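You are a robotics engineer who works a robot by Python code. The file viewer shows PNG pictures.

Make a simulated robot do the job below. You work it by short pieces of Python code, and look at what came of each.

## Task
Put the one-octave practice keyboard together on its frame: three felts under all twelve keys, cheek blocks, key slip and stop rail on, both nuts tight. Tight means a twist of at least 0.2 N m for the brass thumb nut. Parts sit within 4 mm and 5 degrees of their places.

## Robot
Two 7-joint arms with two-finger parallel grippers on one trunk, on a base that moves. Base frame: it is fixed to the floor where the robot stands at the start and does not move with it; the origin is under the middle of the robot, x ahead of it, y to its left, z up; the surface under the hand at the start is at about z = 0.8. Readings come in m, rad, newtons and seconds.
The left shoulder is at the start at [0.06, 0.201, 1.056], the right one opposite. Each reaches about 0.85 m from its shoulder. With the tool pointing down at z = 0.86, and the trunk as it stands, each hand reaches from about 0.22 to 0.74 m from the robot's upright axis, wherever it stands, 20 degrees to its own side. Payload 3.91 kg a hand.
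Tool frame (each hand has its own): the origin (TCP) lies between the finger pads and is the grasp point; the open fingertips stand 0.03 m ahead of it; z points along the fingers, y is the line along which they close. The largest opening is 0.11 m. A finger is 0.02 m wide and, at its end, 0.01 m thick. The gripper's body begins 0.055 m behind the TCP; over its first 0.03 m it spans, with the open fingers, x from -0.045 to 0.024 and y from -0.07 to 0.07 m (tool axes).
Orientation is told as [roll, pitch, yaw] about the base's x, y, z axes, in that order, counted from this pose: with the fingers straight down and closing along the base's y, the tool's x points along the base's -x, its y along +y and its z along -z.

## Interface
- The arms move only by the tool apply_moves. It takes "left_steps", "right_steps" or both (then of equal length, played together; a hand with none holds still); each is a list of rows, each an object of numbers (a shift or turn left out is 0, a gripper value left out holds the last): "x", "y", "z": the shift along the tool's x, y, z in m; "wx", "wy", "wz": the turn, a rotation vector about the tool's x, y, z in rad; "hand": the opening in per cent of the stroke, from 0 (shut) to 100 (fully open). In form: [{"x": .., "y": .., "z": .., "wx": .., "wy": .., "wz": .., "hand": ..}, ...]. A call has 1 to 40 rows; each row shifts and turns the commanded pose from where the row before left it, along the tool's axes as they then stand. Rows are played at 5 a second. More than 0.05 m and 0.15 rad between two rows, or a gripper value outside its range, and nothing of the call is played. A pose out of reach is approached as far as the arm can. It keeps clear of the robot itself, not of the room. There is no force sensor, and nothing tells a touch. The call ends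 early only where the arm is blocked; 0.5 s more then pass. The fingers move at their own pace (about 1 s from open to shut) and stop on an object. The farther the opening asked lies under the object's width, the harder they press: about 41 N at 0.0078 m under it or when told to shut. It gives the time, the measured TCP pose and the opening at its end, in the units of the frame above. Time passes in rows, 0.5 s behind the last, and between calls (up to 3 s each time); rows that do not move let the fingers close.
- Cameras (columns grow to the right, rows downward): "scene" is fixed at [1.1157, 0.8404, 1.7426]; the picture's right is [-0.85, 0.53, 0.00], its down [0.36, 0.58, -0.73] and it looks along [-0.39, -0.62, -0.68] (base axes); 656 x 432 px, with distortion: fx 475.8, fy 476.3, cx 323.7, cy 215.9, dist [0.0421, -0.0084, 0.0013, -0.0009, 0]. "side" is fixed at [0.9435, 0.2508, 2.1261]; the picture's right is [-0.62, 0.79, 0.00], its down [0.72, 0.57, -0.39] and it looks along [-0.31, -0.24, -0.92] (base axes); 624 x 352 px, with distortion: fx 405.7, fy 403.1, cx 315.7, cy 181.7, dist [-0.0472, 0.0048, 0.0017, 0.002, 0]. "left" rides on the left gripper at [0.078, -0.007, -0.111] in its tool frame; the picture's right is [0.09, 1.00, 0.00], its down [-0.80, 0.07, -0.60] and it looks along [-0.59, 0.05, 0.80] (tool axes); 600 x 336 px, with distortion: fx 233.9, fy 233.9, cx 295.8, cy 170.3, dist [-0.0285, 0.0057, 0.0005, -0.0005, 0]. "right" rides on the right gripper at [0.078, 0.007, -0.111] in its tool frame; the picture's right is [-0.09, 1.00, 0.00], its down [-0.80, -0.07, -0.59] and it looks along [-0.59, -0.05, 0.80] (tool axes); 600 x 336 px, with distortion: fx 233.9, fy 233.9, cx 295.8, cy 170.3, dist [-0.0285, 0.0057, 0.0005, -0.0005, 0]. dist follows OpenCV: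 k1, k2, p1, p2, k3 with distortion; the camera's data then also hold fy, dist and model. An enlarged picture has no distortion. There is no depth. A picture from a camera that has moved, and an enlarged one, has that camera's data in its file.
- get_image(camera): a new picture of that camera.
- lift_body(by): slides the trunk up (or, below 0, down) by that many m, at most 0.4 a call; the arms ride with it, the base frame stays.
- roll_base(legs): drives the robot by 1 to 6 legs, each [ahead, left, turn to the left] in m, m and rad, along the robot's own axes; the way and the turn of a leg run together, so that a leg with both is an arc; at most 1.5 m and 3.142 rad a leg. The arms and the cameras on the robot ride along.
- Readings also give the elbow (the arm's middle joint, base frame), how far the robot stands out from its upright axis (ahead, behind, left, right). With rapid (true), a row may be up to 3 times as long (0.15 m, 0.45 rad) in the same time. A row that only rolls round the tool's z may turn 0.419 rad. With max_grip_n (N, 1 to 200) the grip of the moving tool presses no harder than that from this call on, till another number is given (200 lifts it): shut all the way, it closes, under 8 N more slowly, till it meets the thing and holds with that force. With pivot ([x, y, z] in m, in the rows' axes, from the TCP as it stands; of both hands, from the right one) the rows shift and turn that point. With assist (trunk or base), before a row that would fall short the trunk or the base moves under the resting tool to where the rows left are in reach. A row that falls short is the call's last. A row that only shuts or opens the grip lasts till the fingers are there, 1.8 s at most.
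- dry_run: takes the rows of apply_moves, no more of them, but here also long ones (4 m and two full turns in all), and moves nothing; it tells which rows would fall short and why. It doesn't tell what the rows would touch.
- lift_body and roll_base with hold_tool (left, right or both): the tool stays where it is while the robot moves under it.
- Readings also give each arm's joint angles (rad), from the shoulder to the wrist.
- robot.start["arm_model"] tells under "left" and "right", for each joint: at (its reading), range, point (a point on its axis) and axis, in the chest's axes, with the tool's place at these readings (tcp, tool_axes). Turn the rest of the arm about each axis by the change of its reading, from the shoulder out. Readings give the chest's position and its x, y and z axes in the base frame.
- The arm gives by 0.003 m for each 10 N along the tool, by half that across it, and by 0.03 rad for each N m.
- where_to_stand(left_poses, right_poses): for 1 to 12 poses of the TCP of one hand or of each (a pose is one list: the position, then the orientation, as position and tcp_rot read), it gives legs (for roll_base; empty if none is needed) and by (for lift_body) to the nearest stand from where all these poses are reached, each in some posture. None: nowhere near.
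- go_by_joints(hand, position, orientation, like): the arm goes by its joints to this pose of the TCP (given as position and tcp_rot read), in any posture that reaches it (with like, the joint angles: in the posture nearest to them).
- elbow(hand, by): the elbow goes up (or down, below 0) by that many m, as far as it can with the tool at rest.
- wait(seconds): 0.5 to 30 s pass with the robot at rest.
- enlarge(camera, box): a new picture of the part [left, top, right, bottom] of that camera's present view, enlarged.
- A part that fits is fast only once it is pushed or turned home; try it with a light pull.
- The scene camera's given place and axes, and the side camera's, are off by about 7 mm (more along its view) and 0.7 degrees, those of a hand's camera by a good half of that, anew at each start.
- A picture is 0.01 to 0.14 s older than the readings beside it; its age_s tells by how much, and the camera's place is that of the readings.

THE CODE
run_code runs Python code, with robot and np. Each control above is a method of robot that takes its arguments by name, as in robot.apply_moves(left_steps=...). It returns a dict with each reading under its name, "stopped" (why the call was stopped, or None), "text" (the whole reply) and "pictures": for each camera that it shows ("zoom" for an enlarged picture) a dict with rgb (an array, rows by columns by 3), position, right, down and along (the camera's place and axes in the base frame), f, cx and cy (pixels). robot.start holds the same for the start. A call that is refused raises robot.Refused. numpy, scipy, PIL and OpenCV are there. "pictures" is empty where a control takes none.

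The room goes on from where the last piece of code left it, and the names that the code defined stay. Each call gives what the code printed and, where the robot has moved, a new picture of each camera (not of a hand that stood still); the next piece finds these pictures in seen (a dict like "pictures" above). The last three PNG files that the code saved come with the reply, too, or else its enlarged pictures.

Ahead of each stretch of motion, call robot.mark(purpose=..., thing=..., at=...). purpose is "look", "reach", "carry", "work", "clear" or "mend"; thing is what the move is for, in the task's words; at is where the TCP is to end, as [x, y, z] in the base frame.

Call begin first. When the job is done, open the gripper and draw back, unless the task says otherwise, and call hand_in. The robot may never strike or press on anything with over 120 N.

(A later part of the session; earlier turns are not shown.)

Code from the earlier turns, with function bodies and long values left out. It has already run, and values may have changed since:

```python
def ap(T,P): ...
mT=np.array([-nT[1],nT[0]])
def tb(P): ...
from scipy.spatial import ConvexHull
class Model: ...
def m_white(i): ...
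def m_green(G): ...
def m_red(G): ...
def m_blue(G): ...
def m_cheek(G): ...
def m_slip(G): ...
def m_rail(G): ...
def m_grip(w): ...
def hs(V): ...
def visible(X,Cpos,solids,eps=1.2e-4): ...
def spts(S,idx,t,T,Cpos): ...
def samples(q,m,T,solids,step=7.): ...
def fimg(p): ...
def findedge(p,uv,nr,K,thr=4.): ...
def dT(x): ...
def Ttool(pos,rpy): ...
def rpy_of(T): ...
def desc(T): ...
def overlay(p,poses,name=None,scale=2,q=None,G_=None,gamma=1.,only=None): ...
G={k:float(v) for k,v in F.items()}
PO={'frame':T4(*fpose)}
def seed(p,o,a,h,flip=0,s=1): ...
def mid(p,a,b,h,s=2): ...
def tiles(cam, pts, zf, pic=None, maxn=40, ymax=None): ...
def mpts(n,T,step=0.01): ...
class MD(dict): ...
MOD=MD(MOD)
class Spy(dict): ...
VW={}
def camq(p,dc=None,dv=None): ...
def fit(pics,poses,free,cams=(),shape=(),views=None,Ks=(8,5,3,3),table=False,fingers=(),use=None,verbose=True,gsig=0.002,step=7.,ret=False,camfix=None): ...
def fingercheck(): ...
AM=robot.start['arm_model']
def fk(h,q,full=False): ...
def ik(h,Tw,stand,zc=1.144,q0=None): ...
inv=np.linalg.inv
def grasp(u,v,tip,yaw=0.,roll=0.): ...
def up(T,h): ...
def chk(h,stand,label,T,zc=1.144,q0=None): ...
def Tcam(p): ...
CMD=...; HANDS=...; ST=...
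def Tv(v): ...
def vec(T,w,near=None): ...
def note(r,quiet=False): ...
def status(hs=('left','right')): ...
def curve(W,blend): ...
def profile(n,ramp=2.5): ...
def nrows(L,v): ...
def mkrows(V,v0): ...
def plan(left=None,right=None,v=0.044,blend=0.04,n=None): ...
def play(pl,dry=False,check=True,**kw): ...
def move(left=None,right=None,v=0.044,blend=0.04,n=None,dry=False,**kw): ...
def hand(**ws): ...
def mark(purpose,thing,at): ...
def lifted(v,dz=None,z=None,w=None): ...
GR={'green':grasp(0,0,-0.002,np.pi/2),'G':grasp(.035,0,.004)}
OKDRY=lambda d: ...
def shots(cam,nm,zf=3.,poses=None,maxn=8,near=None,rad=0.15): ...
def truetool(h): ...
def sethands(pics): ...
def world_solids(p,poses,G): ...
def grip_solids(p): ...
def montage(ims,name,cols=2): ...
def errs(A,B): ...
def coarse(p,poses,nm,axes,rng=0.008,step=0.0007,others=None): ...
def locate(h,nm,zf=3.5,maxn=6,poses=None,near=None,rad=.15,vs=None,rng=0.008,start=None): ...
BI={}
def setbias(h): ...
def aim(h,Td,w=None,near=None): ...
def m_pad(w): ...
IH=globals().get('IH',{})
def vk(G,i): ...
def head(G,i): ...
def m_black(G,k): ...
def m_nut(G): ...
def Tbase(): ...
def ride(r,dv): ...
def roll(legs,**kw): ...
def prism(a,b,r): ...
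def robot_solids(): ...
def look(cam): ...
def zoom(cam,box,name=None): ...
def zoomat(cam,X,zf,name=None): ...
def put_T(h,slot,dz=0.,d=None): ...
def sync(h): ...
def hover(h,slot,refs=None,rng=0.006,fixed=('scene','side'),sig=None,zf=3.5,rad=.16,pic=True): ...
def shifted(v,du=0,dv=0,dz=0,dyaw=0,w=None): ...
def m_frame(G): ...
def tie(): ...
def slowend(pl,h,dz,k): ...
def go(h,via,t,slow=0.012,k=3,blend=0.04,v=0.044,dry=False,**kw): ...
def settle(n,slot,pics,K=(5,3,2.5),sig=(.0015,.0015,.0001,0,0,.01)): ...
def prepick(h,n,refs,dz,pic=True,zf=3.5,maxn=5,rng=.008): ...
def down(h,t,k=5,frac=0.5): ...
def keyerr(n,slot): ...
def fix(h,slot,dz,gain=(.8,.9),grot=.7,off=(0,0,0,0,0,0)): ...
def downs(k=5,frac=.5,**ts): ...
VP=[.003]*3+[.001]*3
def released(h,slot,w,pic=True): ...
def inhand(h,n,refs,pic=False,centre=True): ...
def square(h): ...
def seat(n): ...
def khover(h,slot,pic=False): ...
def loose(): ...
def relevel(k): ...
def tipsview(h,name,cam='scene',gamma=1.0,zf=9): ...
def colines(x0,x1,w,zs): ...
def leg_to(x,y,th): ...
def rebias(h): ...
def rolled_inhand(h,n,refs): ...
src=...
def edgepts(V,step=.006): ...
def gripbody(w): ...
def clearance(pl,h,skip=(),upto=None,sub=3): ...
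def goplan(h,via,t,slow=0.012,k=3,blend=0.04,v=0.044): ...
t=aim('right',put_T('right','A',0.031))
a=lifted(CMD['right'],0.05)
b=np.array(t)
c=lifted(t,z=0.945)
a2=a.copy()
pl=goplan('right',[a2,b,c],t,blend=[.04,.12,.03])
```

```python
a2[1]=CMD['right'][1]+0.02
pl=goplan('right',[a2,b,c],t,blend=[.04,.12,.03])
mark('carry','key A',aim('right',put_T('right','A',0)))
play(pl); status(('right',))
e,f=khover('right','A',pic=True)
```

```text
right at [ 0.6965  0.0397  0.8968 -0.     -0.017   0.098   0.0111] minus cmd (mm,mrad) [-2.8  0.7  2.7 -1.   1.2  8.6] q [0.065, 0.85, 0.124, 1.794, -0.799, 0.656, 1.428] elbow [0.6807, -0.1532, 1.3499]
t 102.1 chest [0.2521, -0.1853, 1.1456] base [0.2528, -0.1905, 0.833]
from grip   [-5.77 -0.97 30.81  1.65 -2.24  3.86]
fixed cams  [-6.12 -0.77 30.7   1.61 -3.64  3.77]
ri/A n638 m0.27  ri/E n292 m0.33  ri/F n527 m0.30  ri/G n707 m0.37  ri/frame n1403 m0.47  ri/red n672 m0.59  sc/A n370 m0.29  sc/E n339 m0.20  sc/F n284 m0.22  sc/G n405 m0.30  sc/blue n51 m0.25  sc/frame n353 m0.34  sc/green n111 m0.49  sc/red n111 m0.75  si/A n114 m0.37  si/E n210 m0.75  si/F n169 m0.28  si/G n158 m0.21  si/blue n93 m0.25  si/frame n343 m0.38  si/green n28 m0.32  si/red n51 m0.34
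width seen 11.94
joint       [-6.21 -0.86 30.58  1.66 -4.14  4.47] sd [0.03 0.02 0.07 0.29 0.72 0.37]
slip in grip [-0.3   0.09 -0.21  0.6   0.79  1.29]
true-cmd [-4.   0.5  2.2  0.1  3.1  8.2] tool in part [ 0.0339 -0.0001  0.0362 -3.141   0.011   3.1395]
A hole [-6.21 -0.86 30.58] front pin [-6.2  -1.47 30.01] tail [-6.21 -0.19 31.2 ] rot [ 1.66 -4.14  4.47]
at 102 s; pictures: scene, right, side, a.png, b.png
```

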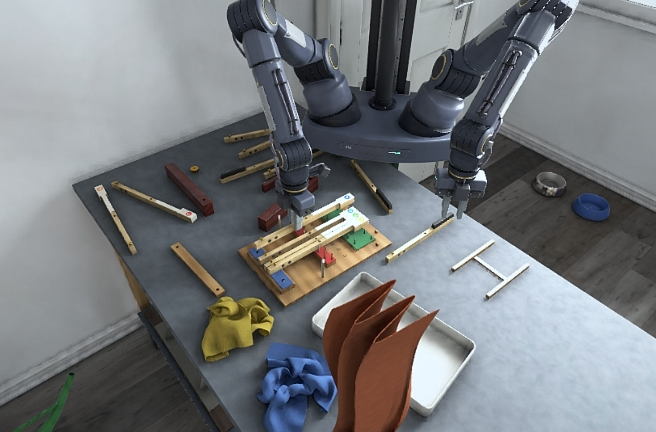

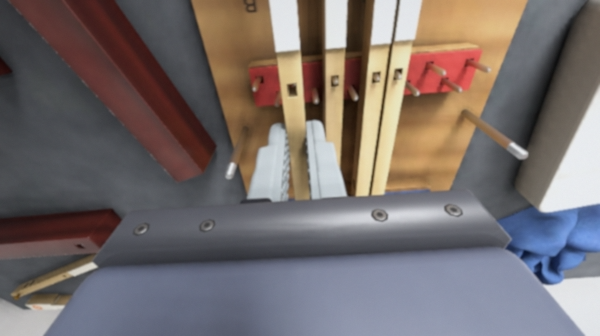

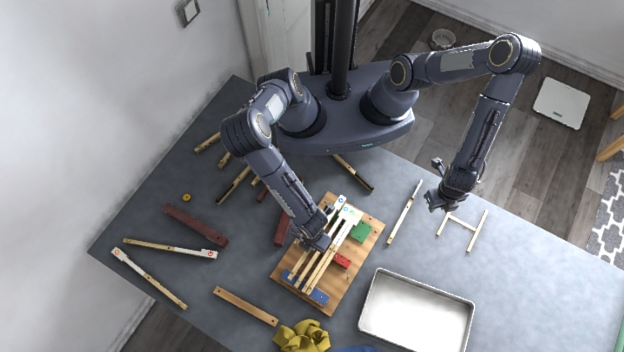

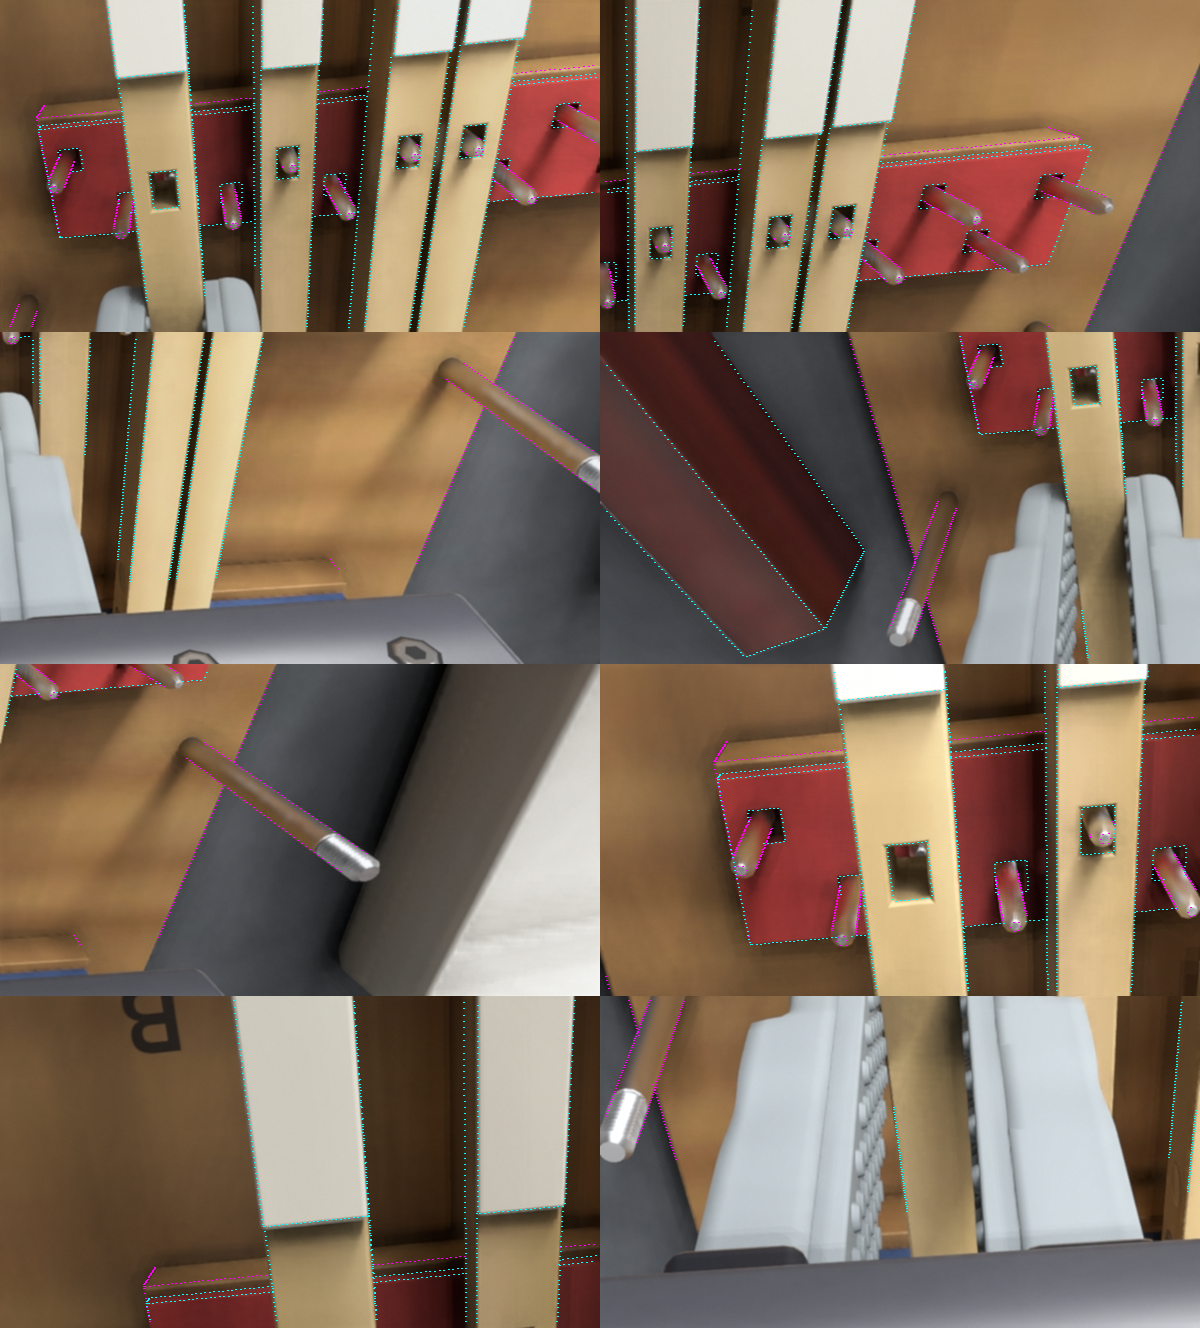

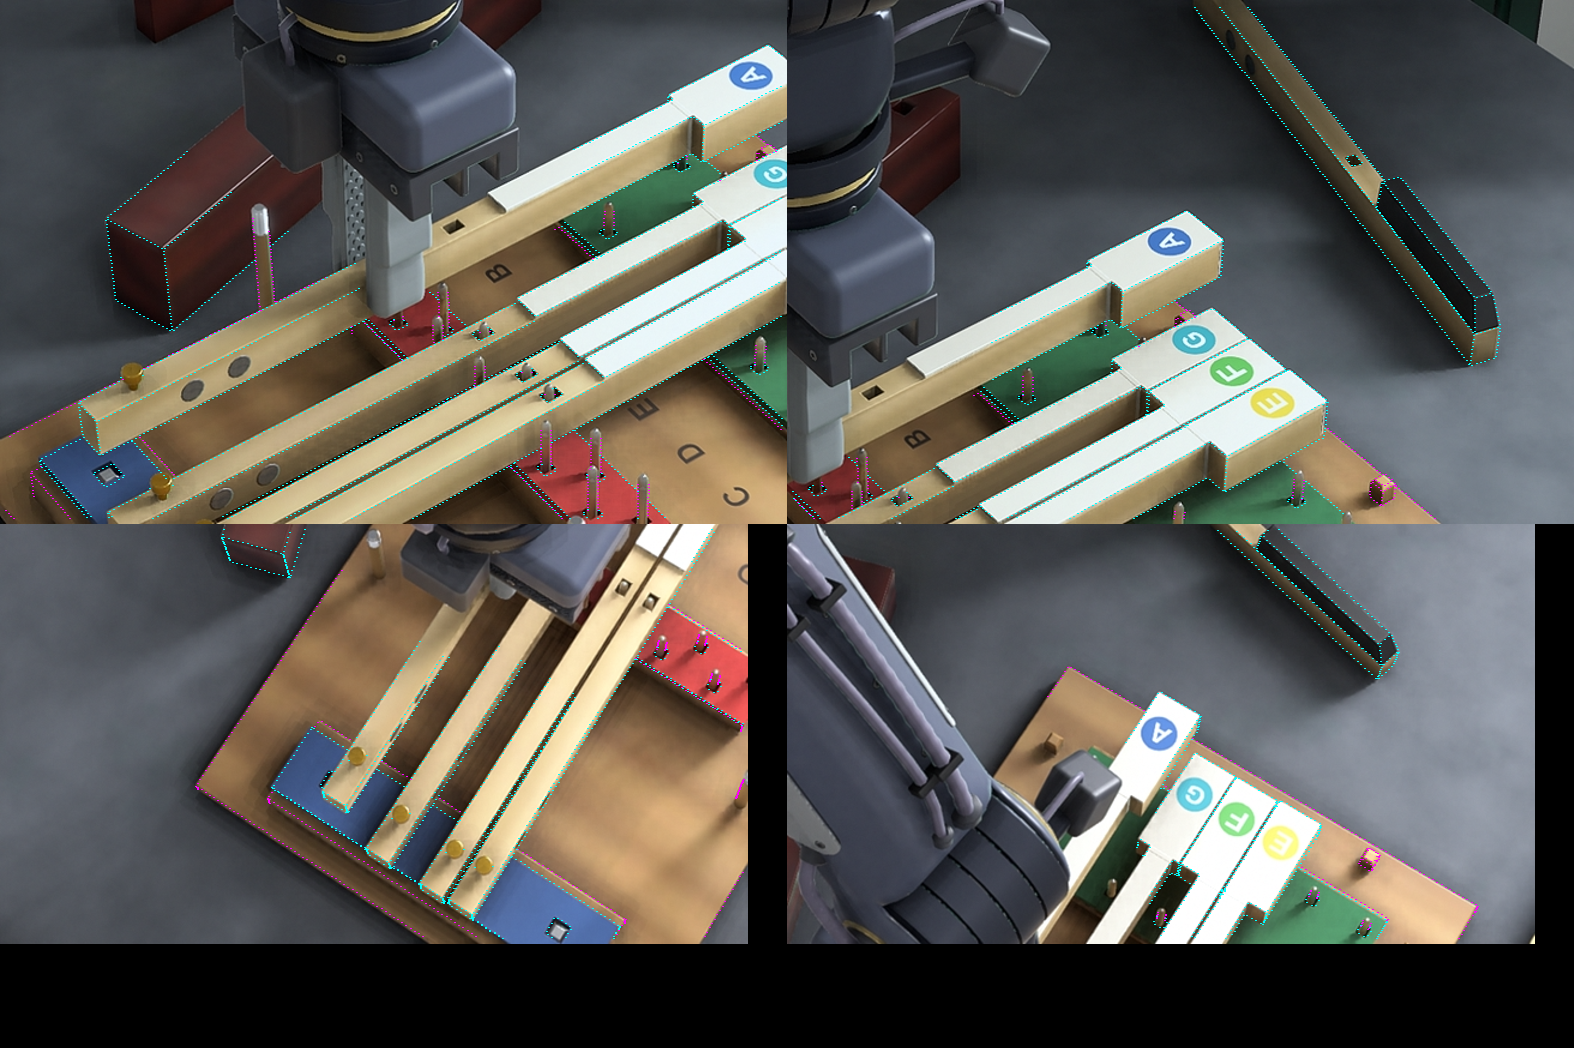

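```python
t=fix('right','A',0.0255,gain=(.95,.9)); down('right',t,k=3,frac=.6)
e,f=khover('right','A')
```

```text
from grip   [ 0.59 -0.47 25.22 -0.37 -2.46  4.69]
fixed cams  [ 0.82 -0.65 24.99 -0.41 -3.05  3.32]
ri/A n644 m0.30  ri/E n282 m0.33  ri/F n534 m0.30  ri/G n671 m0.37  ri/frame n1308 m0.49  ri/red n614 m0.67  sc/A n372 m0.38  sc/E n373 m0.23  sc/F n305 m0.21  sc/G n435 m0.29  sc/blue n57 m0.19  sc/frame n406 m0.36  sc/green n97 m0.50  sc/red n113 m0.68  si/A n110 m0.41  si/E n186 m0.51  si/F n163 m0.25  si/G n155 m0.23  si/blue n103 m0.40  si/frame n366 m0.41  si/green n39 m0.37  si/red n51 m0.70
width seen 12.08
joint       [ 0.7  -0.56 25.01 -0.34 -3.99  4.21] sd [0.03 0.02 0.07 0.29 0.72 0.39]
slip in grip [ 0.12 -0.09 -0.13 -0.68 -2.46 -0.29]
true-cmd [-3.1  0.3  1.8  0.5  2.8 11.3] tool in part [ 0.0339 -0.0001  0.0363  3.1409  0.0085  3.1398]
A hole [ 0.7  -0.56 25.01] front pin [ 0.7  -1.14 24.46] tail [ 0.7   0.07 25.61] rot [-0.34 -3.99  4.21]
at 103 s; pictures: scene, right, side, 982_zoom.png, 984_zoom.png, 985_zoom.png
```

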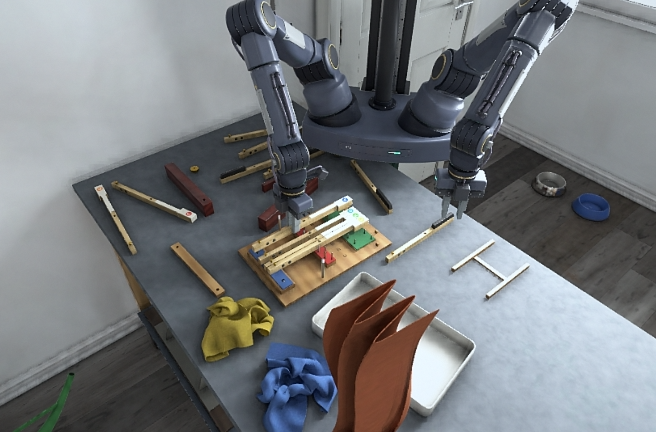

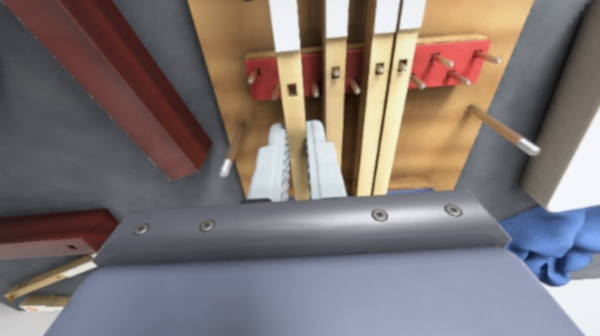

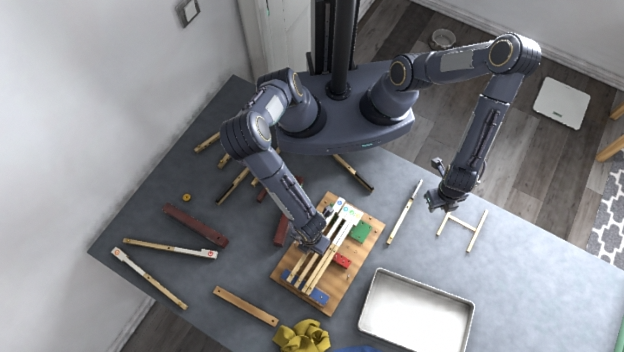

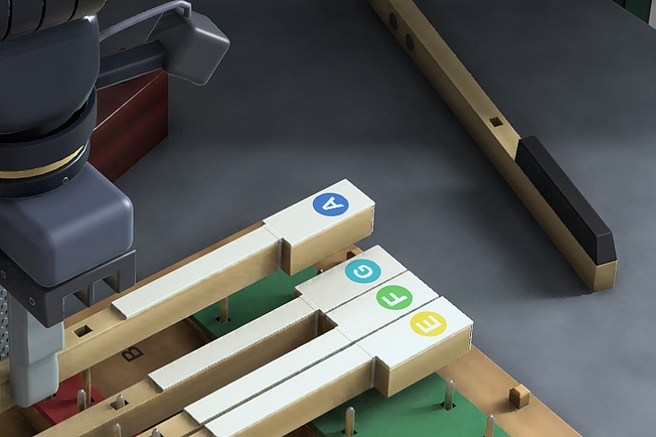

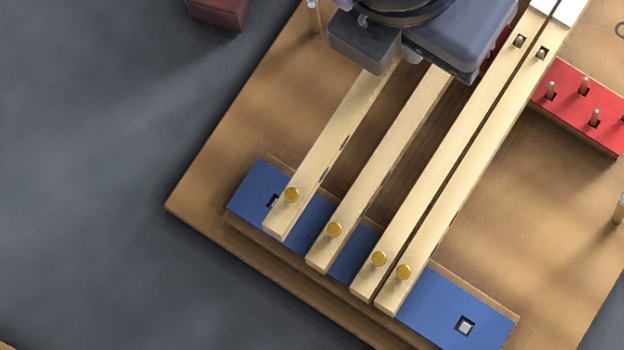

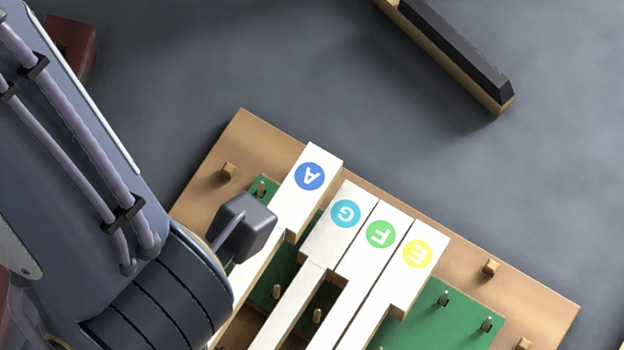

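```python
t=fix('right','A',0.015,gain=(.5,.7),grot=.7); down('right',t,k=3,frac=.3)
e,f=khover('right','A')
montage([overlay(zoomat('right',ap(PO['A'],[0,0,.017]),5),PO,scale=1)],'a.png',1)
```

```text
from grip   [ 1.25 -0.47 16.24 -6.47  4.08 -5.44]
fixed cams  [ 1.33 -0.5  16.41 -6.5   3.41 -7.03]
ri/A n591 m0.29  ri/E n276 m0.42  ri/F n571 m0.32  ri/G n764 m0.35  ri/frame n1403 m0.51  ri/red n791 m0.66  sc/A n339 m0.35  sc/E n382 m0.22  sc/F n317 m0.25  sc/G n441 m0.26  sc/blue n47 m0.20  sc/frame n392 m0.31  sc/green n93 m0.61  sc/red n111 m0.77  si/A n114 m0.34  si/E n195 m0.49  si/F n169 m0.19  si/G n155 m0.24  si/blue n101 m0.37  si/frame n384 m0.40  si/green n49 m0.36  si/red n45 m0.62
width seen 12.12
joint       [ 1.15 -0.5  16.32 -6.43  2.4  -6.02] sd [0.03 0.02 0.07 0.29 0.75 0.39]
slip in grip [-0.07 -0.03  0.23 -0.76  0.41 -0.45]
true-cmd [-2.1  0.1  2.8 -5.8  5.9  4.5] tool in part [ 0.034  -0.      0.0361  3.1408  0.009   3.1402]
A hole [ 1.15 -0.5  16.32] front pin [ 1.15  0.33 16.65] tail [ 1.15 -1.4  15.96] rot [-6.43  2.4  -6.02]
at 104 s; pictures: scene, right, side, a.png
```

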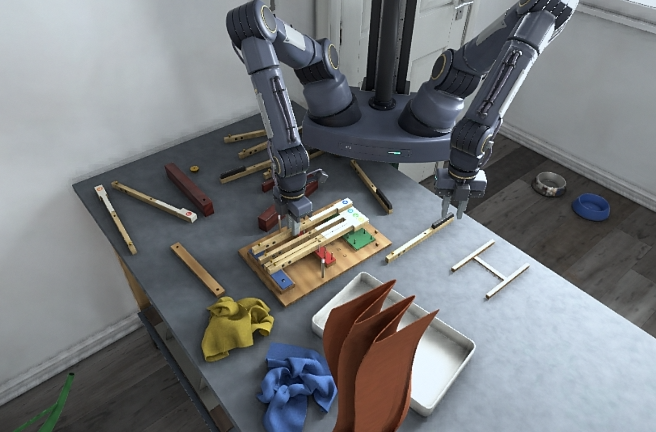

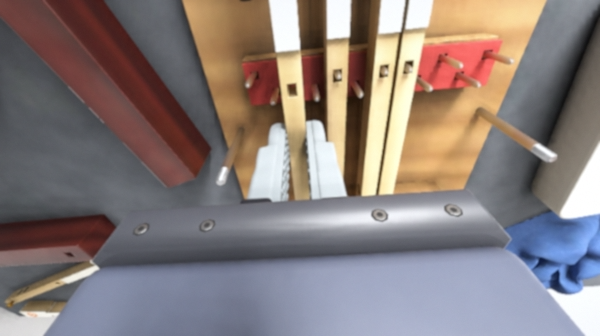

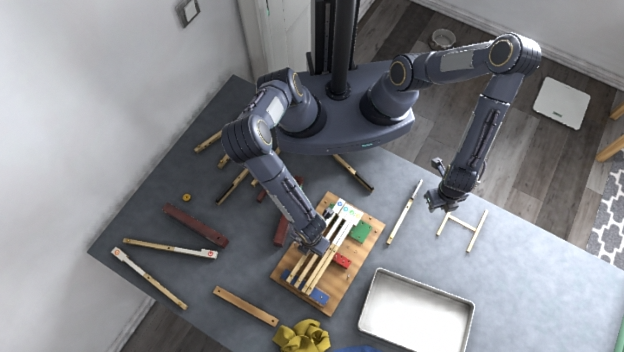

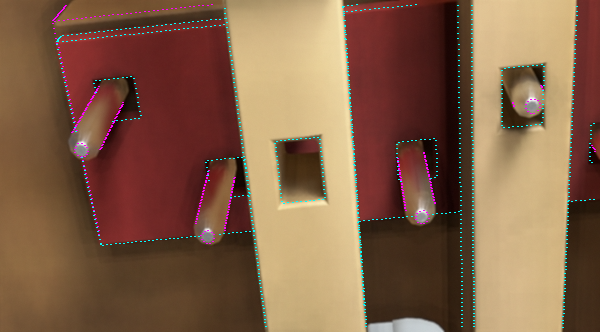

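```python
t=shifted(CMD['right'],du=-0.0007,dv=0.0001,dz=-0.0160,dyaw=0.0005); down('right',t,k=4,frac=.4)
e,f=khover('right','A')
assert e[2]<1.6 and f[2]<2.2
released('right','A',0.016)
```

```text
from grip   [ 0.61  0.17  0.55 -8.43  1.48 -2.66]
fixed cams  [ 0.86  0.07  0.17 -8.42  1.42 -2.39]
ri/A n604 m0.23  ri/E n294 m0.54  ri/F n525 m0.47  ri/G n762 m0.44  ri/frame n1485 m0.51  ri/red n811 m0.70  sc/A n248 m0.19  sc/E n439 m0.21  sc/F n352 m0.19  sc/G n407 m0.26  sc/blue n50 m0.19  sc/frame n424 m0.29  sc/green n130 m0.60  sc/red n98 m0.72  si/A n105 m0.24  si/E n190 m0.51  si/F n166 m0.25  si/G n143 m0.17  si/blue n110 m0.46  si/frame n439 m0.38  si/green n53 m0.17  si/red n45 m0.57
width seen 12.19
joint       [ 0.84  0.09  0.13 -8.33  1.31 -1.95] sd [0.03 0.01 0.07 0.29 0.78 0.38]
slip in grip [ 0.22 -0.08 -0.31 -0.58  2.88  0.9 ]
true-cmd [-2.1  0.9  3.1 -7.8  2.   7.3] tool in part [0.0336 0.     0.0365 3.141  0.0118 3.1393]
A hole [0.84 0.09 0.13] front pin [0.85 0.36 0.31] tail [ 0.84 -0.2  -0.06] rot [-8.33  1.31 -1.95]
ri/E n299 m0.52  ri/F n535 m0.50  ri/G n341 m0.86  ri/frame n863 m0.53  ri/red n480 m0.55
right view [-0.56  1.67 -0.13 -2.92  6.25  3.89] sd [0.03 0.02 0.06 0.44 0.82 0.21] true-cmd [-1.83  0.88  2.24 -5.87 11.65  7.64]
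ri/A n351 m0.41  sc/A n281 m0.22  si/A n105 m0.30
A hole [0.75 0.27 0.32] front pin [0.75 0.47 0.29] tail [0.75 0.05 0.35] rot [-0.19 -0.19 -1.45]
at 106 s; pictures: scene, right, side, c.png
```

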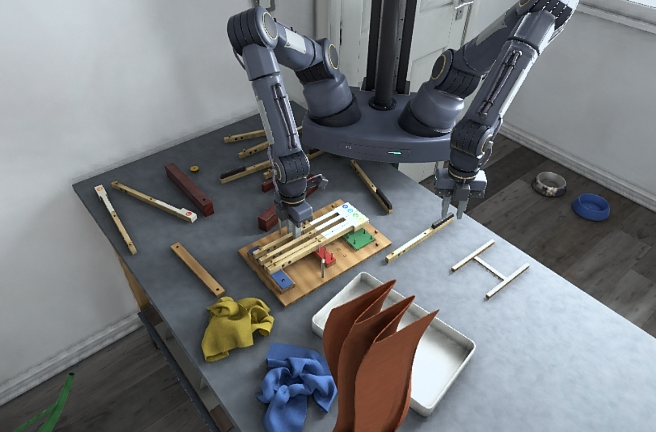

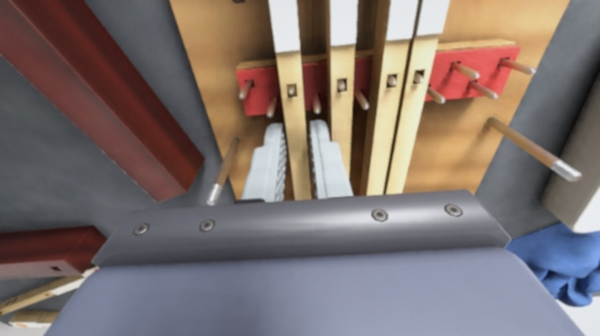

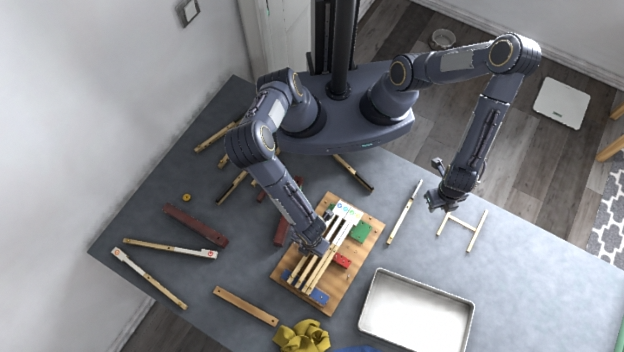

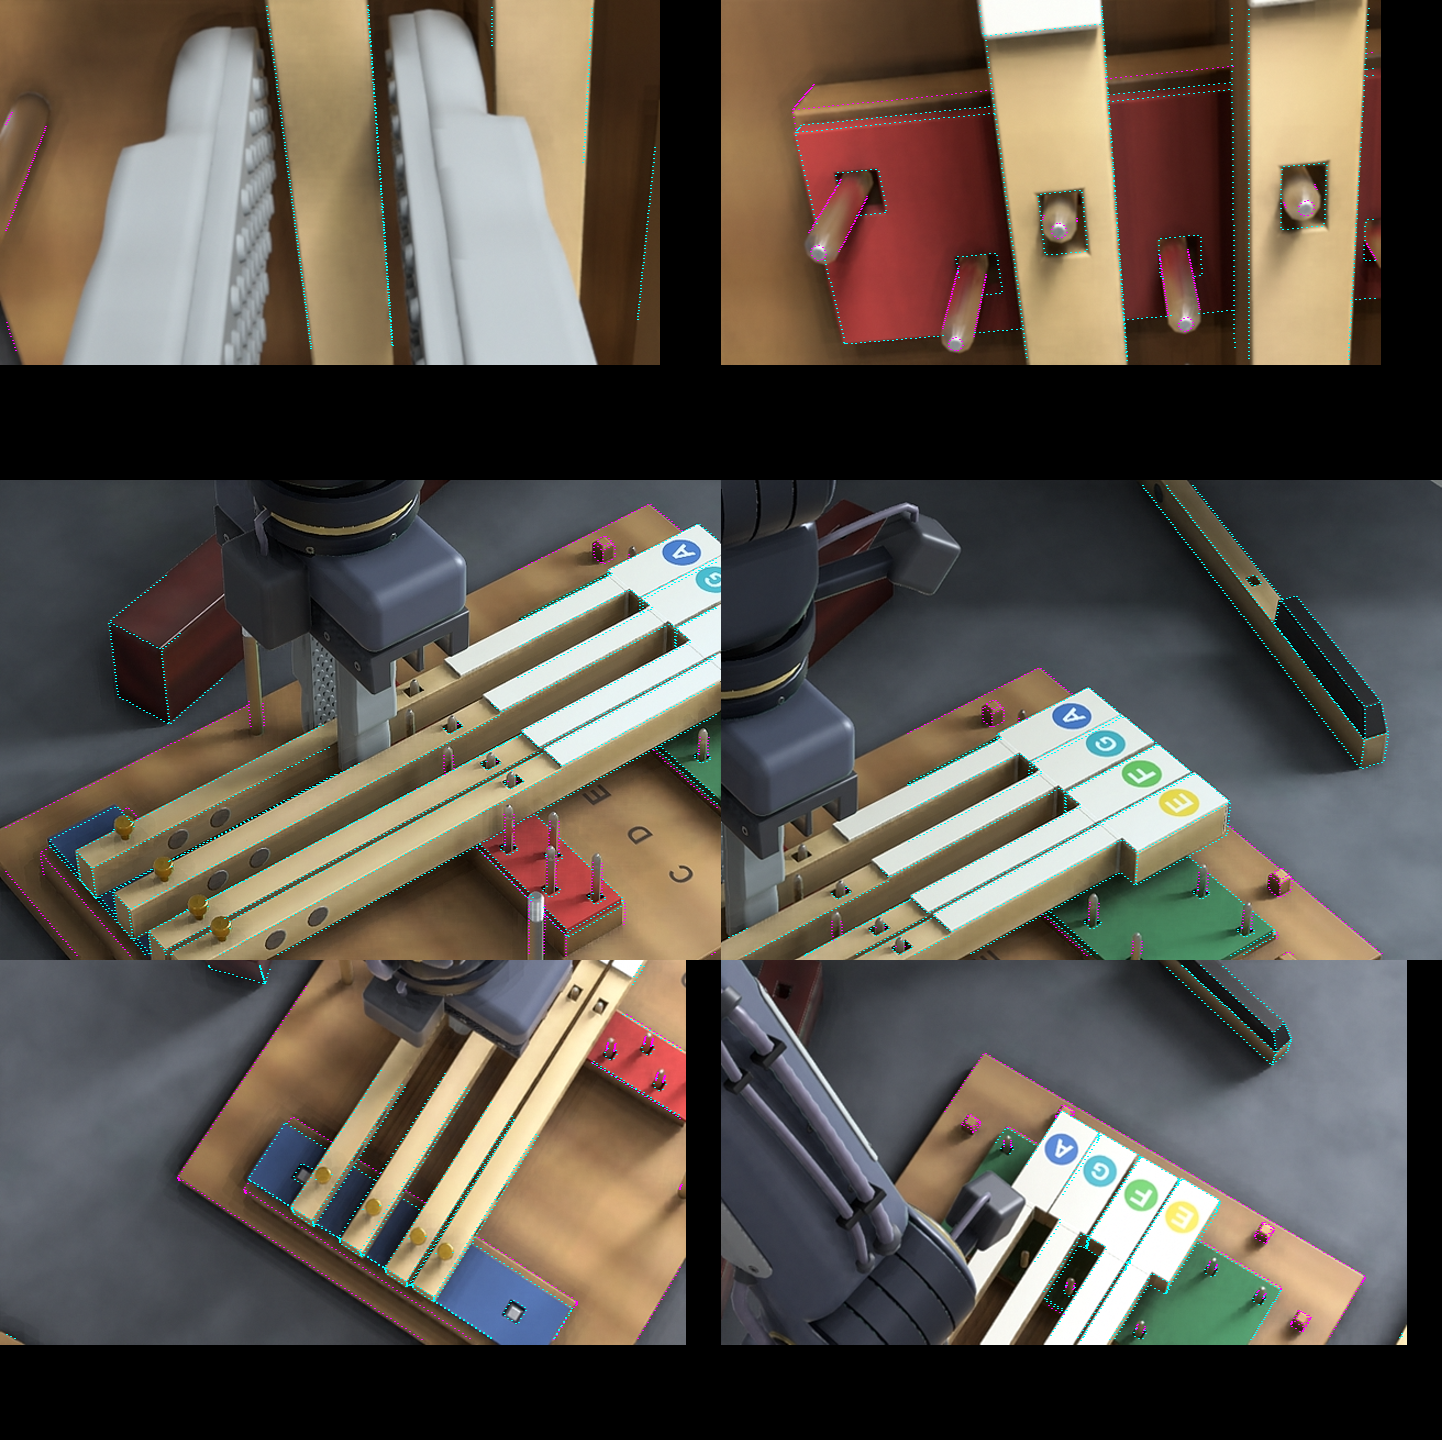

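```python
stand=(0.2526,-0.1863,0.831)
print(desc(PO['D']),desc(PO['C']))
for r in (0,-.1,-.15,-.2,-.25):
    g=grasp(.033,0,.0065,roll=r)
    for dz in (0,.025,.09):
        q=chk('right',stand,'D r%.2f dz%.2f'%(r,dz),up(PO['D']@g,dz),q0=ST['right_joint angles'])
print(AM['right']['range'])
g=grasp(.033,0,.0065)
chk('right',stand,'C',PO['C']@g,q0=ST['right_joint angles'])
for s in 'DC': chk('right',stand,'put'+s,PO['frame']@seat(s)@g,q0=ST['right_joint angles']);chk('left',stand,'put'+s,PO['frame']@seat(s)@g,q0=ST['left_joint angles'])
```

```text
[ 1.0928 -0.3141  0.7995  0.      0.      1.622 ] [ 0.9828 -0.3336  0.7995  0.      0.     -1.0758]
right D r0.00 dz0.00 err 0.006 dist 0.650 yaw   93 q [ 0.84  1.45  0.15  0.04 -0.38  1.37 -1.62] elbow [ 0.78 -0.28  1.1 ]
right D r0.00 dz0.03 err 0.004 dist 0.650 yaw   93 q [ 0.84  1.41  0.15  0.04 -0.39  1.42 -1.62] elbow [ 0.78 -0.28  1.11]
right D r0.00 dz0.09 err 0.001 dist 0.650 yaw   93 q [ 0.81  1.31  0.15  0.04 -0.39  1.53 -1.62] elbow [ 0.78 -0.28  1.14]
right D r-0.10 dz0.00 err 0.000 dist 0.647 yaw   93 q [ 0.87  1.27  0.13  0.42 -0.39  1.1  -1.54] elbow [ 0.78 -0.3   1.15]
right D r-0.10 dz0.03 err 0.000 dist 0.647 yaw   93 q [ 0.87  1.21  0.13  0.47 -0.38  1.12 -1.54] elbow [ 0.78 -0.31  1.17]
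right D r-0.10 dz0.09 err 0.000 dist 0.647 yaw   93 q [ 0.84  1.08  0.13  0.53 -0.37  1.19 -1.53] elbow [ 0.77 -0.31  1.22]
right D r-0.15 dz0.00 err 0.000 dist 0.646 yaw   93 q [ 0.88  1.21  0.13  0.56 -0.4   0.98 -1.51] elbow [ 0.78 -0.31  1.17]
right D r-0.15 dz0.03 err 0.000 dist 0.646 yaw   93 q [ 0.87  1.15  0.12  0.6  -0.39  1.   -1.51] elbow [ 0.77 -0.31  1.19]
right D r-0.15 dz0.09 err 0.000 dist 0.646 yaw   93 q [ 0.85  1.03  0.12  0.65 -0.38  1.08 -1.5 ] elbow [ 0.76 -0.32  1.23]
right D r-0.20 dz0.00 err 0.000 dist 0.644 yaw   93 q [ 0.89  1.16  0.12  0.67 -0.41  0.87 -1.49] elbow [ 0.77 -0.32  1.19]
right D r-0.20 dz0.03 err 0.000 dist 0.644 yaw   93 q [ 0.88  1.11  0.12  0.71 -0.4   0.89 -1.48] elbow [ 0.77 -0.32  1.21]
right D r-0.20 dz0.09 err 0.000 dist 0.644 yaw   93 q [ 0.86  0.98  0.11  0.76 -0.38  0.97 -1.48] elbow [ 0.76 -0.32  1.25]
right D r-0.25 dz0.00 err 0.000 dist 0.643 yaw   93 q [ 0.89  1.13  0.12  0.77 -0.43  0.76 -1.46] elbow [ 0.77 -0.32  1.2 ]
right D r-0.25 dz0.03 err 0.000 dist 0.643 yaw   93 q [ 0.89  1.07  0.11  0.8  -0.42  0.79 -1.46] elbow [ 0.77 -0.32  1.22]
right D r-0.25 dz0.09 err 0.000 dist 0.643 yaw   93 q [ 0.86  0.94  0.11  0.85 -0.4   0.87 -1.46] elbow [ 0.76 -0.32  1.26]
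[[-2.25147, 2.25147], [-1.46608, 2.05949], [-2.56563, 2.56563], [0.03491, 2.6529], [-2.86234, 2.86234], [-2.00713, 2.00713], [-3.00197, 3.00197]]
right C            err 0.000 dist 0.564 yaw  -62 q [ 1.03  0.99  0.1   0.98 -0.35  0.9   1.1 ] elbow [ 0.75 -0.37  1.23]
right putD         err 0.000 dist 0.484 yaw    5 q [-0.05  1.1   0.13  1.44 -0.69  0.78  1.38] elbow [ 0.67 -0.08  1.29]
left  putD         err 0.000 dist 0.567 yaw    5 q [-0.38  1.43  0.27  0.99 -0.7   1.02  0.17] elbow [0.43 0.16 1.23]
right putC         err 0.000 dist 0.507 yaw    5 q [-0.09  1.16  0.13  1.33 -0.66  0.83  1.37] elbow [ 0.66 -0.07  1.28]
left  putC         err 0.000 dist 0.572 yaw    5 q [-0.34  1.42  0.27  0.96 -0.7   1.04  0.11] elbow [0.42 0.17 1.23]
at 106 s; pictures: none, as the robot has not moved
```

```python
GR['D']=grasp(.033,0,.0065,roll=-0.15)
a=lifted(CMD['right'],z=0.895); a2=lifted(CMD['right'],z=0.94)
BI['right']=np.array([1.5,2.0,1.8,-2,6,5])*1e-3
t=aim('right',up(PO['D']@GR['D'],0.026),w=0.028); b=lifted(t,z=0.915)
pl=goplan('right',[a,a2,b],t,blend=[.01,.04,.05],slow=.008,k=2)
BI_=BI['right'].copy(); BI['right']=np.array([-1.8,.9,2.2,-5.9,11,7.6])*1e-3
clearance(pl,'right'); BI['right']=BI_
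print(np.round(pl['right'][:6],3)); d=play(pl,dry=True)
```

```text
18 rows; gaps: hand-A 1.9 @1.0; hand-G 2.3 @0.0; hand-red 6.4 @0.0; hand-frame 9.0 @0.0; hand-D 13.2 @18.0; hand-F 21.9 @0.0; hand-table 29.1 @18.0
[[ 0.704  0.041  0.877  0.    -0.013  0.084  0.016]
 [ 0.704  0.041  0.907  0.    -0.013  0.084  0.016]
 [ 0.721  0.027  0.937 -0.006 -0.012  0.151  0.016]
 [ 0.753 -0.001  0.937 -0.019 -0.012  0.282  0.016]
 [ 0.786 -0.029  0.935 -0.032 -0.011  0.413  0.016]
 [ 0.819 -0.057  0.932 -0.044 -0.011  0.544  0.016]]
18 rows; every row is in reach
at 106 s; pictures: scene, side
```

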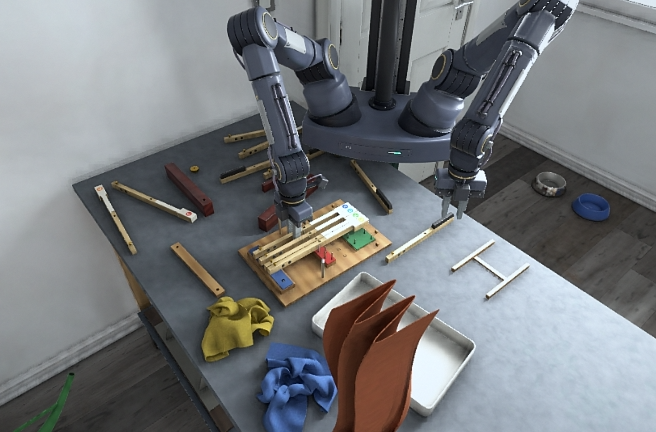

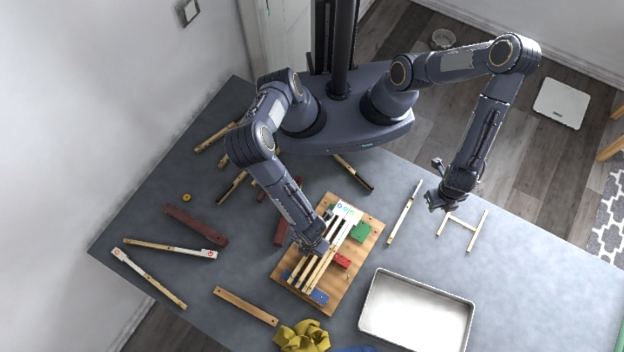

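```python
mark('reach','key D',aim('right',PO['D']@GR['D']))
play(pl); status(('right',))
T=prepick('right','D',['C'],0.026,rng=.01)
```

```text
right at [ 1.0867 -0.2835  0.862  -0.142  -0.006   1.622   0.0281] minus cmd (mm,mrad) [ 1.6 -0.1  2.1  6.  -0.   5. ] q [0.984, 1.178, 0.515, 0.611, -0.784, 1.065, -1.405] elbow [0.7703, -0.3455, 1.1774]
t 110.0 chest [0.2531, -0.1868, 1.1454] base [0.2528, -0.1905, 0.833]
ri/C n353 m0.29  ri/D n465 m0.19
part moved [-0.27  0.26  0.02  0.    0.   -3.45] tool vs wanted [ 0.85  1.65  1.18 -8.2  -1.15  1.99] true-cmd [-0.   0.8  0.4  6.2  4.6 -0.2]
at 110 s; pictures: scene, right, side, a.png
```

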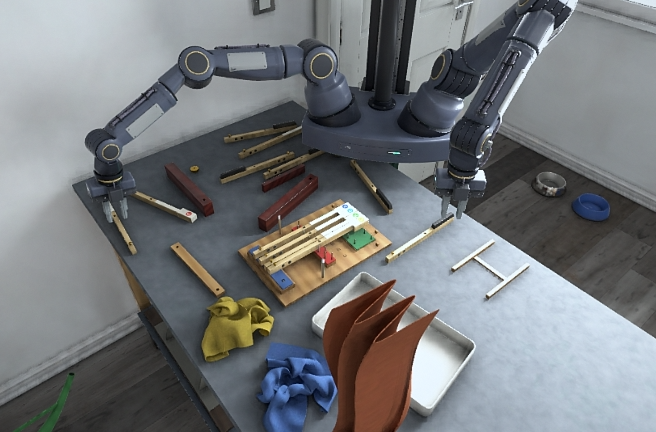

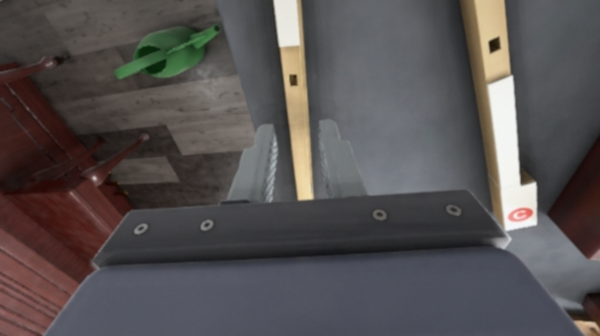

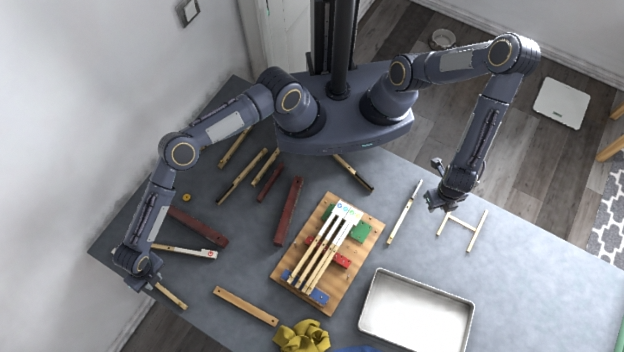

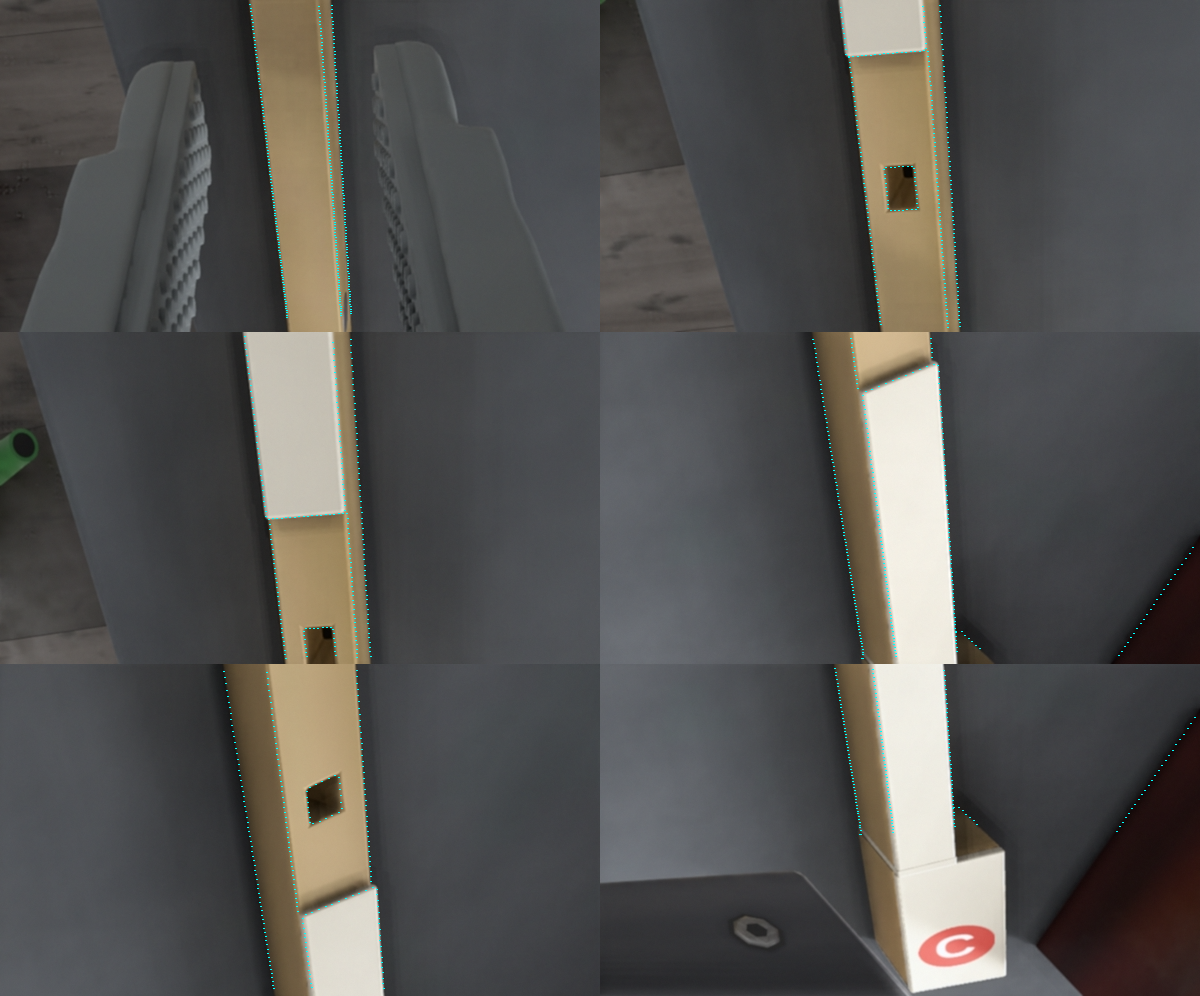

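```python
t=aim('right',up(PO['D']@GR['D'],0.0003)); down('right',t)
T=prepick('right','D',['C'],0.,rng=.003,pic=False)
e=errs(truetool('right'),PO['D']@GR['D']); assert abs(e[1])<3 and abs(e[2])<2.5
hand(right=0.0); status(('right',))
GR['D']=grasp(.033,0,.0065); rolled_inhand('right','D',['C']); square('right')
BI['right']=np.array([-2.8,0.6,2.4,-3,4,8])*1e-3
t=aim('right',put_T('right','D',0.031)); print(t)
a=lifted(CMD['right'],z=0.92); c=lifted(t,z=0.94)
pl=goplan('right',[a,c],t,blend=[.04,.03]); BI_=BI['right'].copy()
clearance(pl,'right'); d=play(pl,dry=True)
```

```text
ri/C n346 m0.38  ri/D n467 m0.25
part moved [ 0.02 -0.13  0.02  0.    0.   -0.02] tool vs wanted [-2.61  0.52 -1.51  4.46 -3.98 -3.63] true-cmd [-0.8  3.4  1.5  1.7  1.2  3.9]
right at [ 1.0886 -0.2797  0.8391 -0.149  -0.004   1.626   0.0111] minus cmd (mm,mrad) [2.1 2.8 3.5 7.2 0.6 7.2] q [0.977, 1.229, 0.503, 0.579, -0.785, 1.03, -1.412] elbow [0.7707, -0.3408, 1.1609]
t 113.2 chest [0.2531, -0.1867, 1.1454] base [0.2528, -0.1905, 0.833]
ri/C n223 m0.32  ri/D n383 m0.16  sc/C n87 m0.27  sc/D n123 m0.56  si/D n83 m0.28
right D grip 0.0111 tool vs planned grasp [ -1.61   0.01   0.65   2.82 -13.92   1.77] true-cmd [-0.2  3.2  2.1  6.4  1.4  3.9] part [ 1.0934 -0.3139  0.8026 -0.147   0.0109  1.6224]
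[ 0.696   0.1353  0.8937  0.003  -0.0179  0.0854  0.    ]
21 rows; gaps: part-table 0.4 @0.0; hand-table 6.3 @0.0; part-frame 8.6 @21.0; part-E 11.7 @21.0; hand-frame 15.0 @21.0; part-C 16.2 @0.0; hand-E 19.2 @21.0; hand-F 19.8 @21.0; part-F 24.0 @19.7
21 rows; every row is in reach
at 113 s; pictures: scene, right, side, c.png
```

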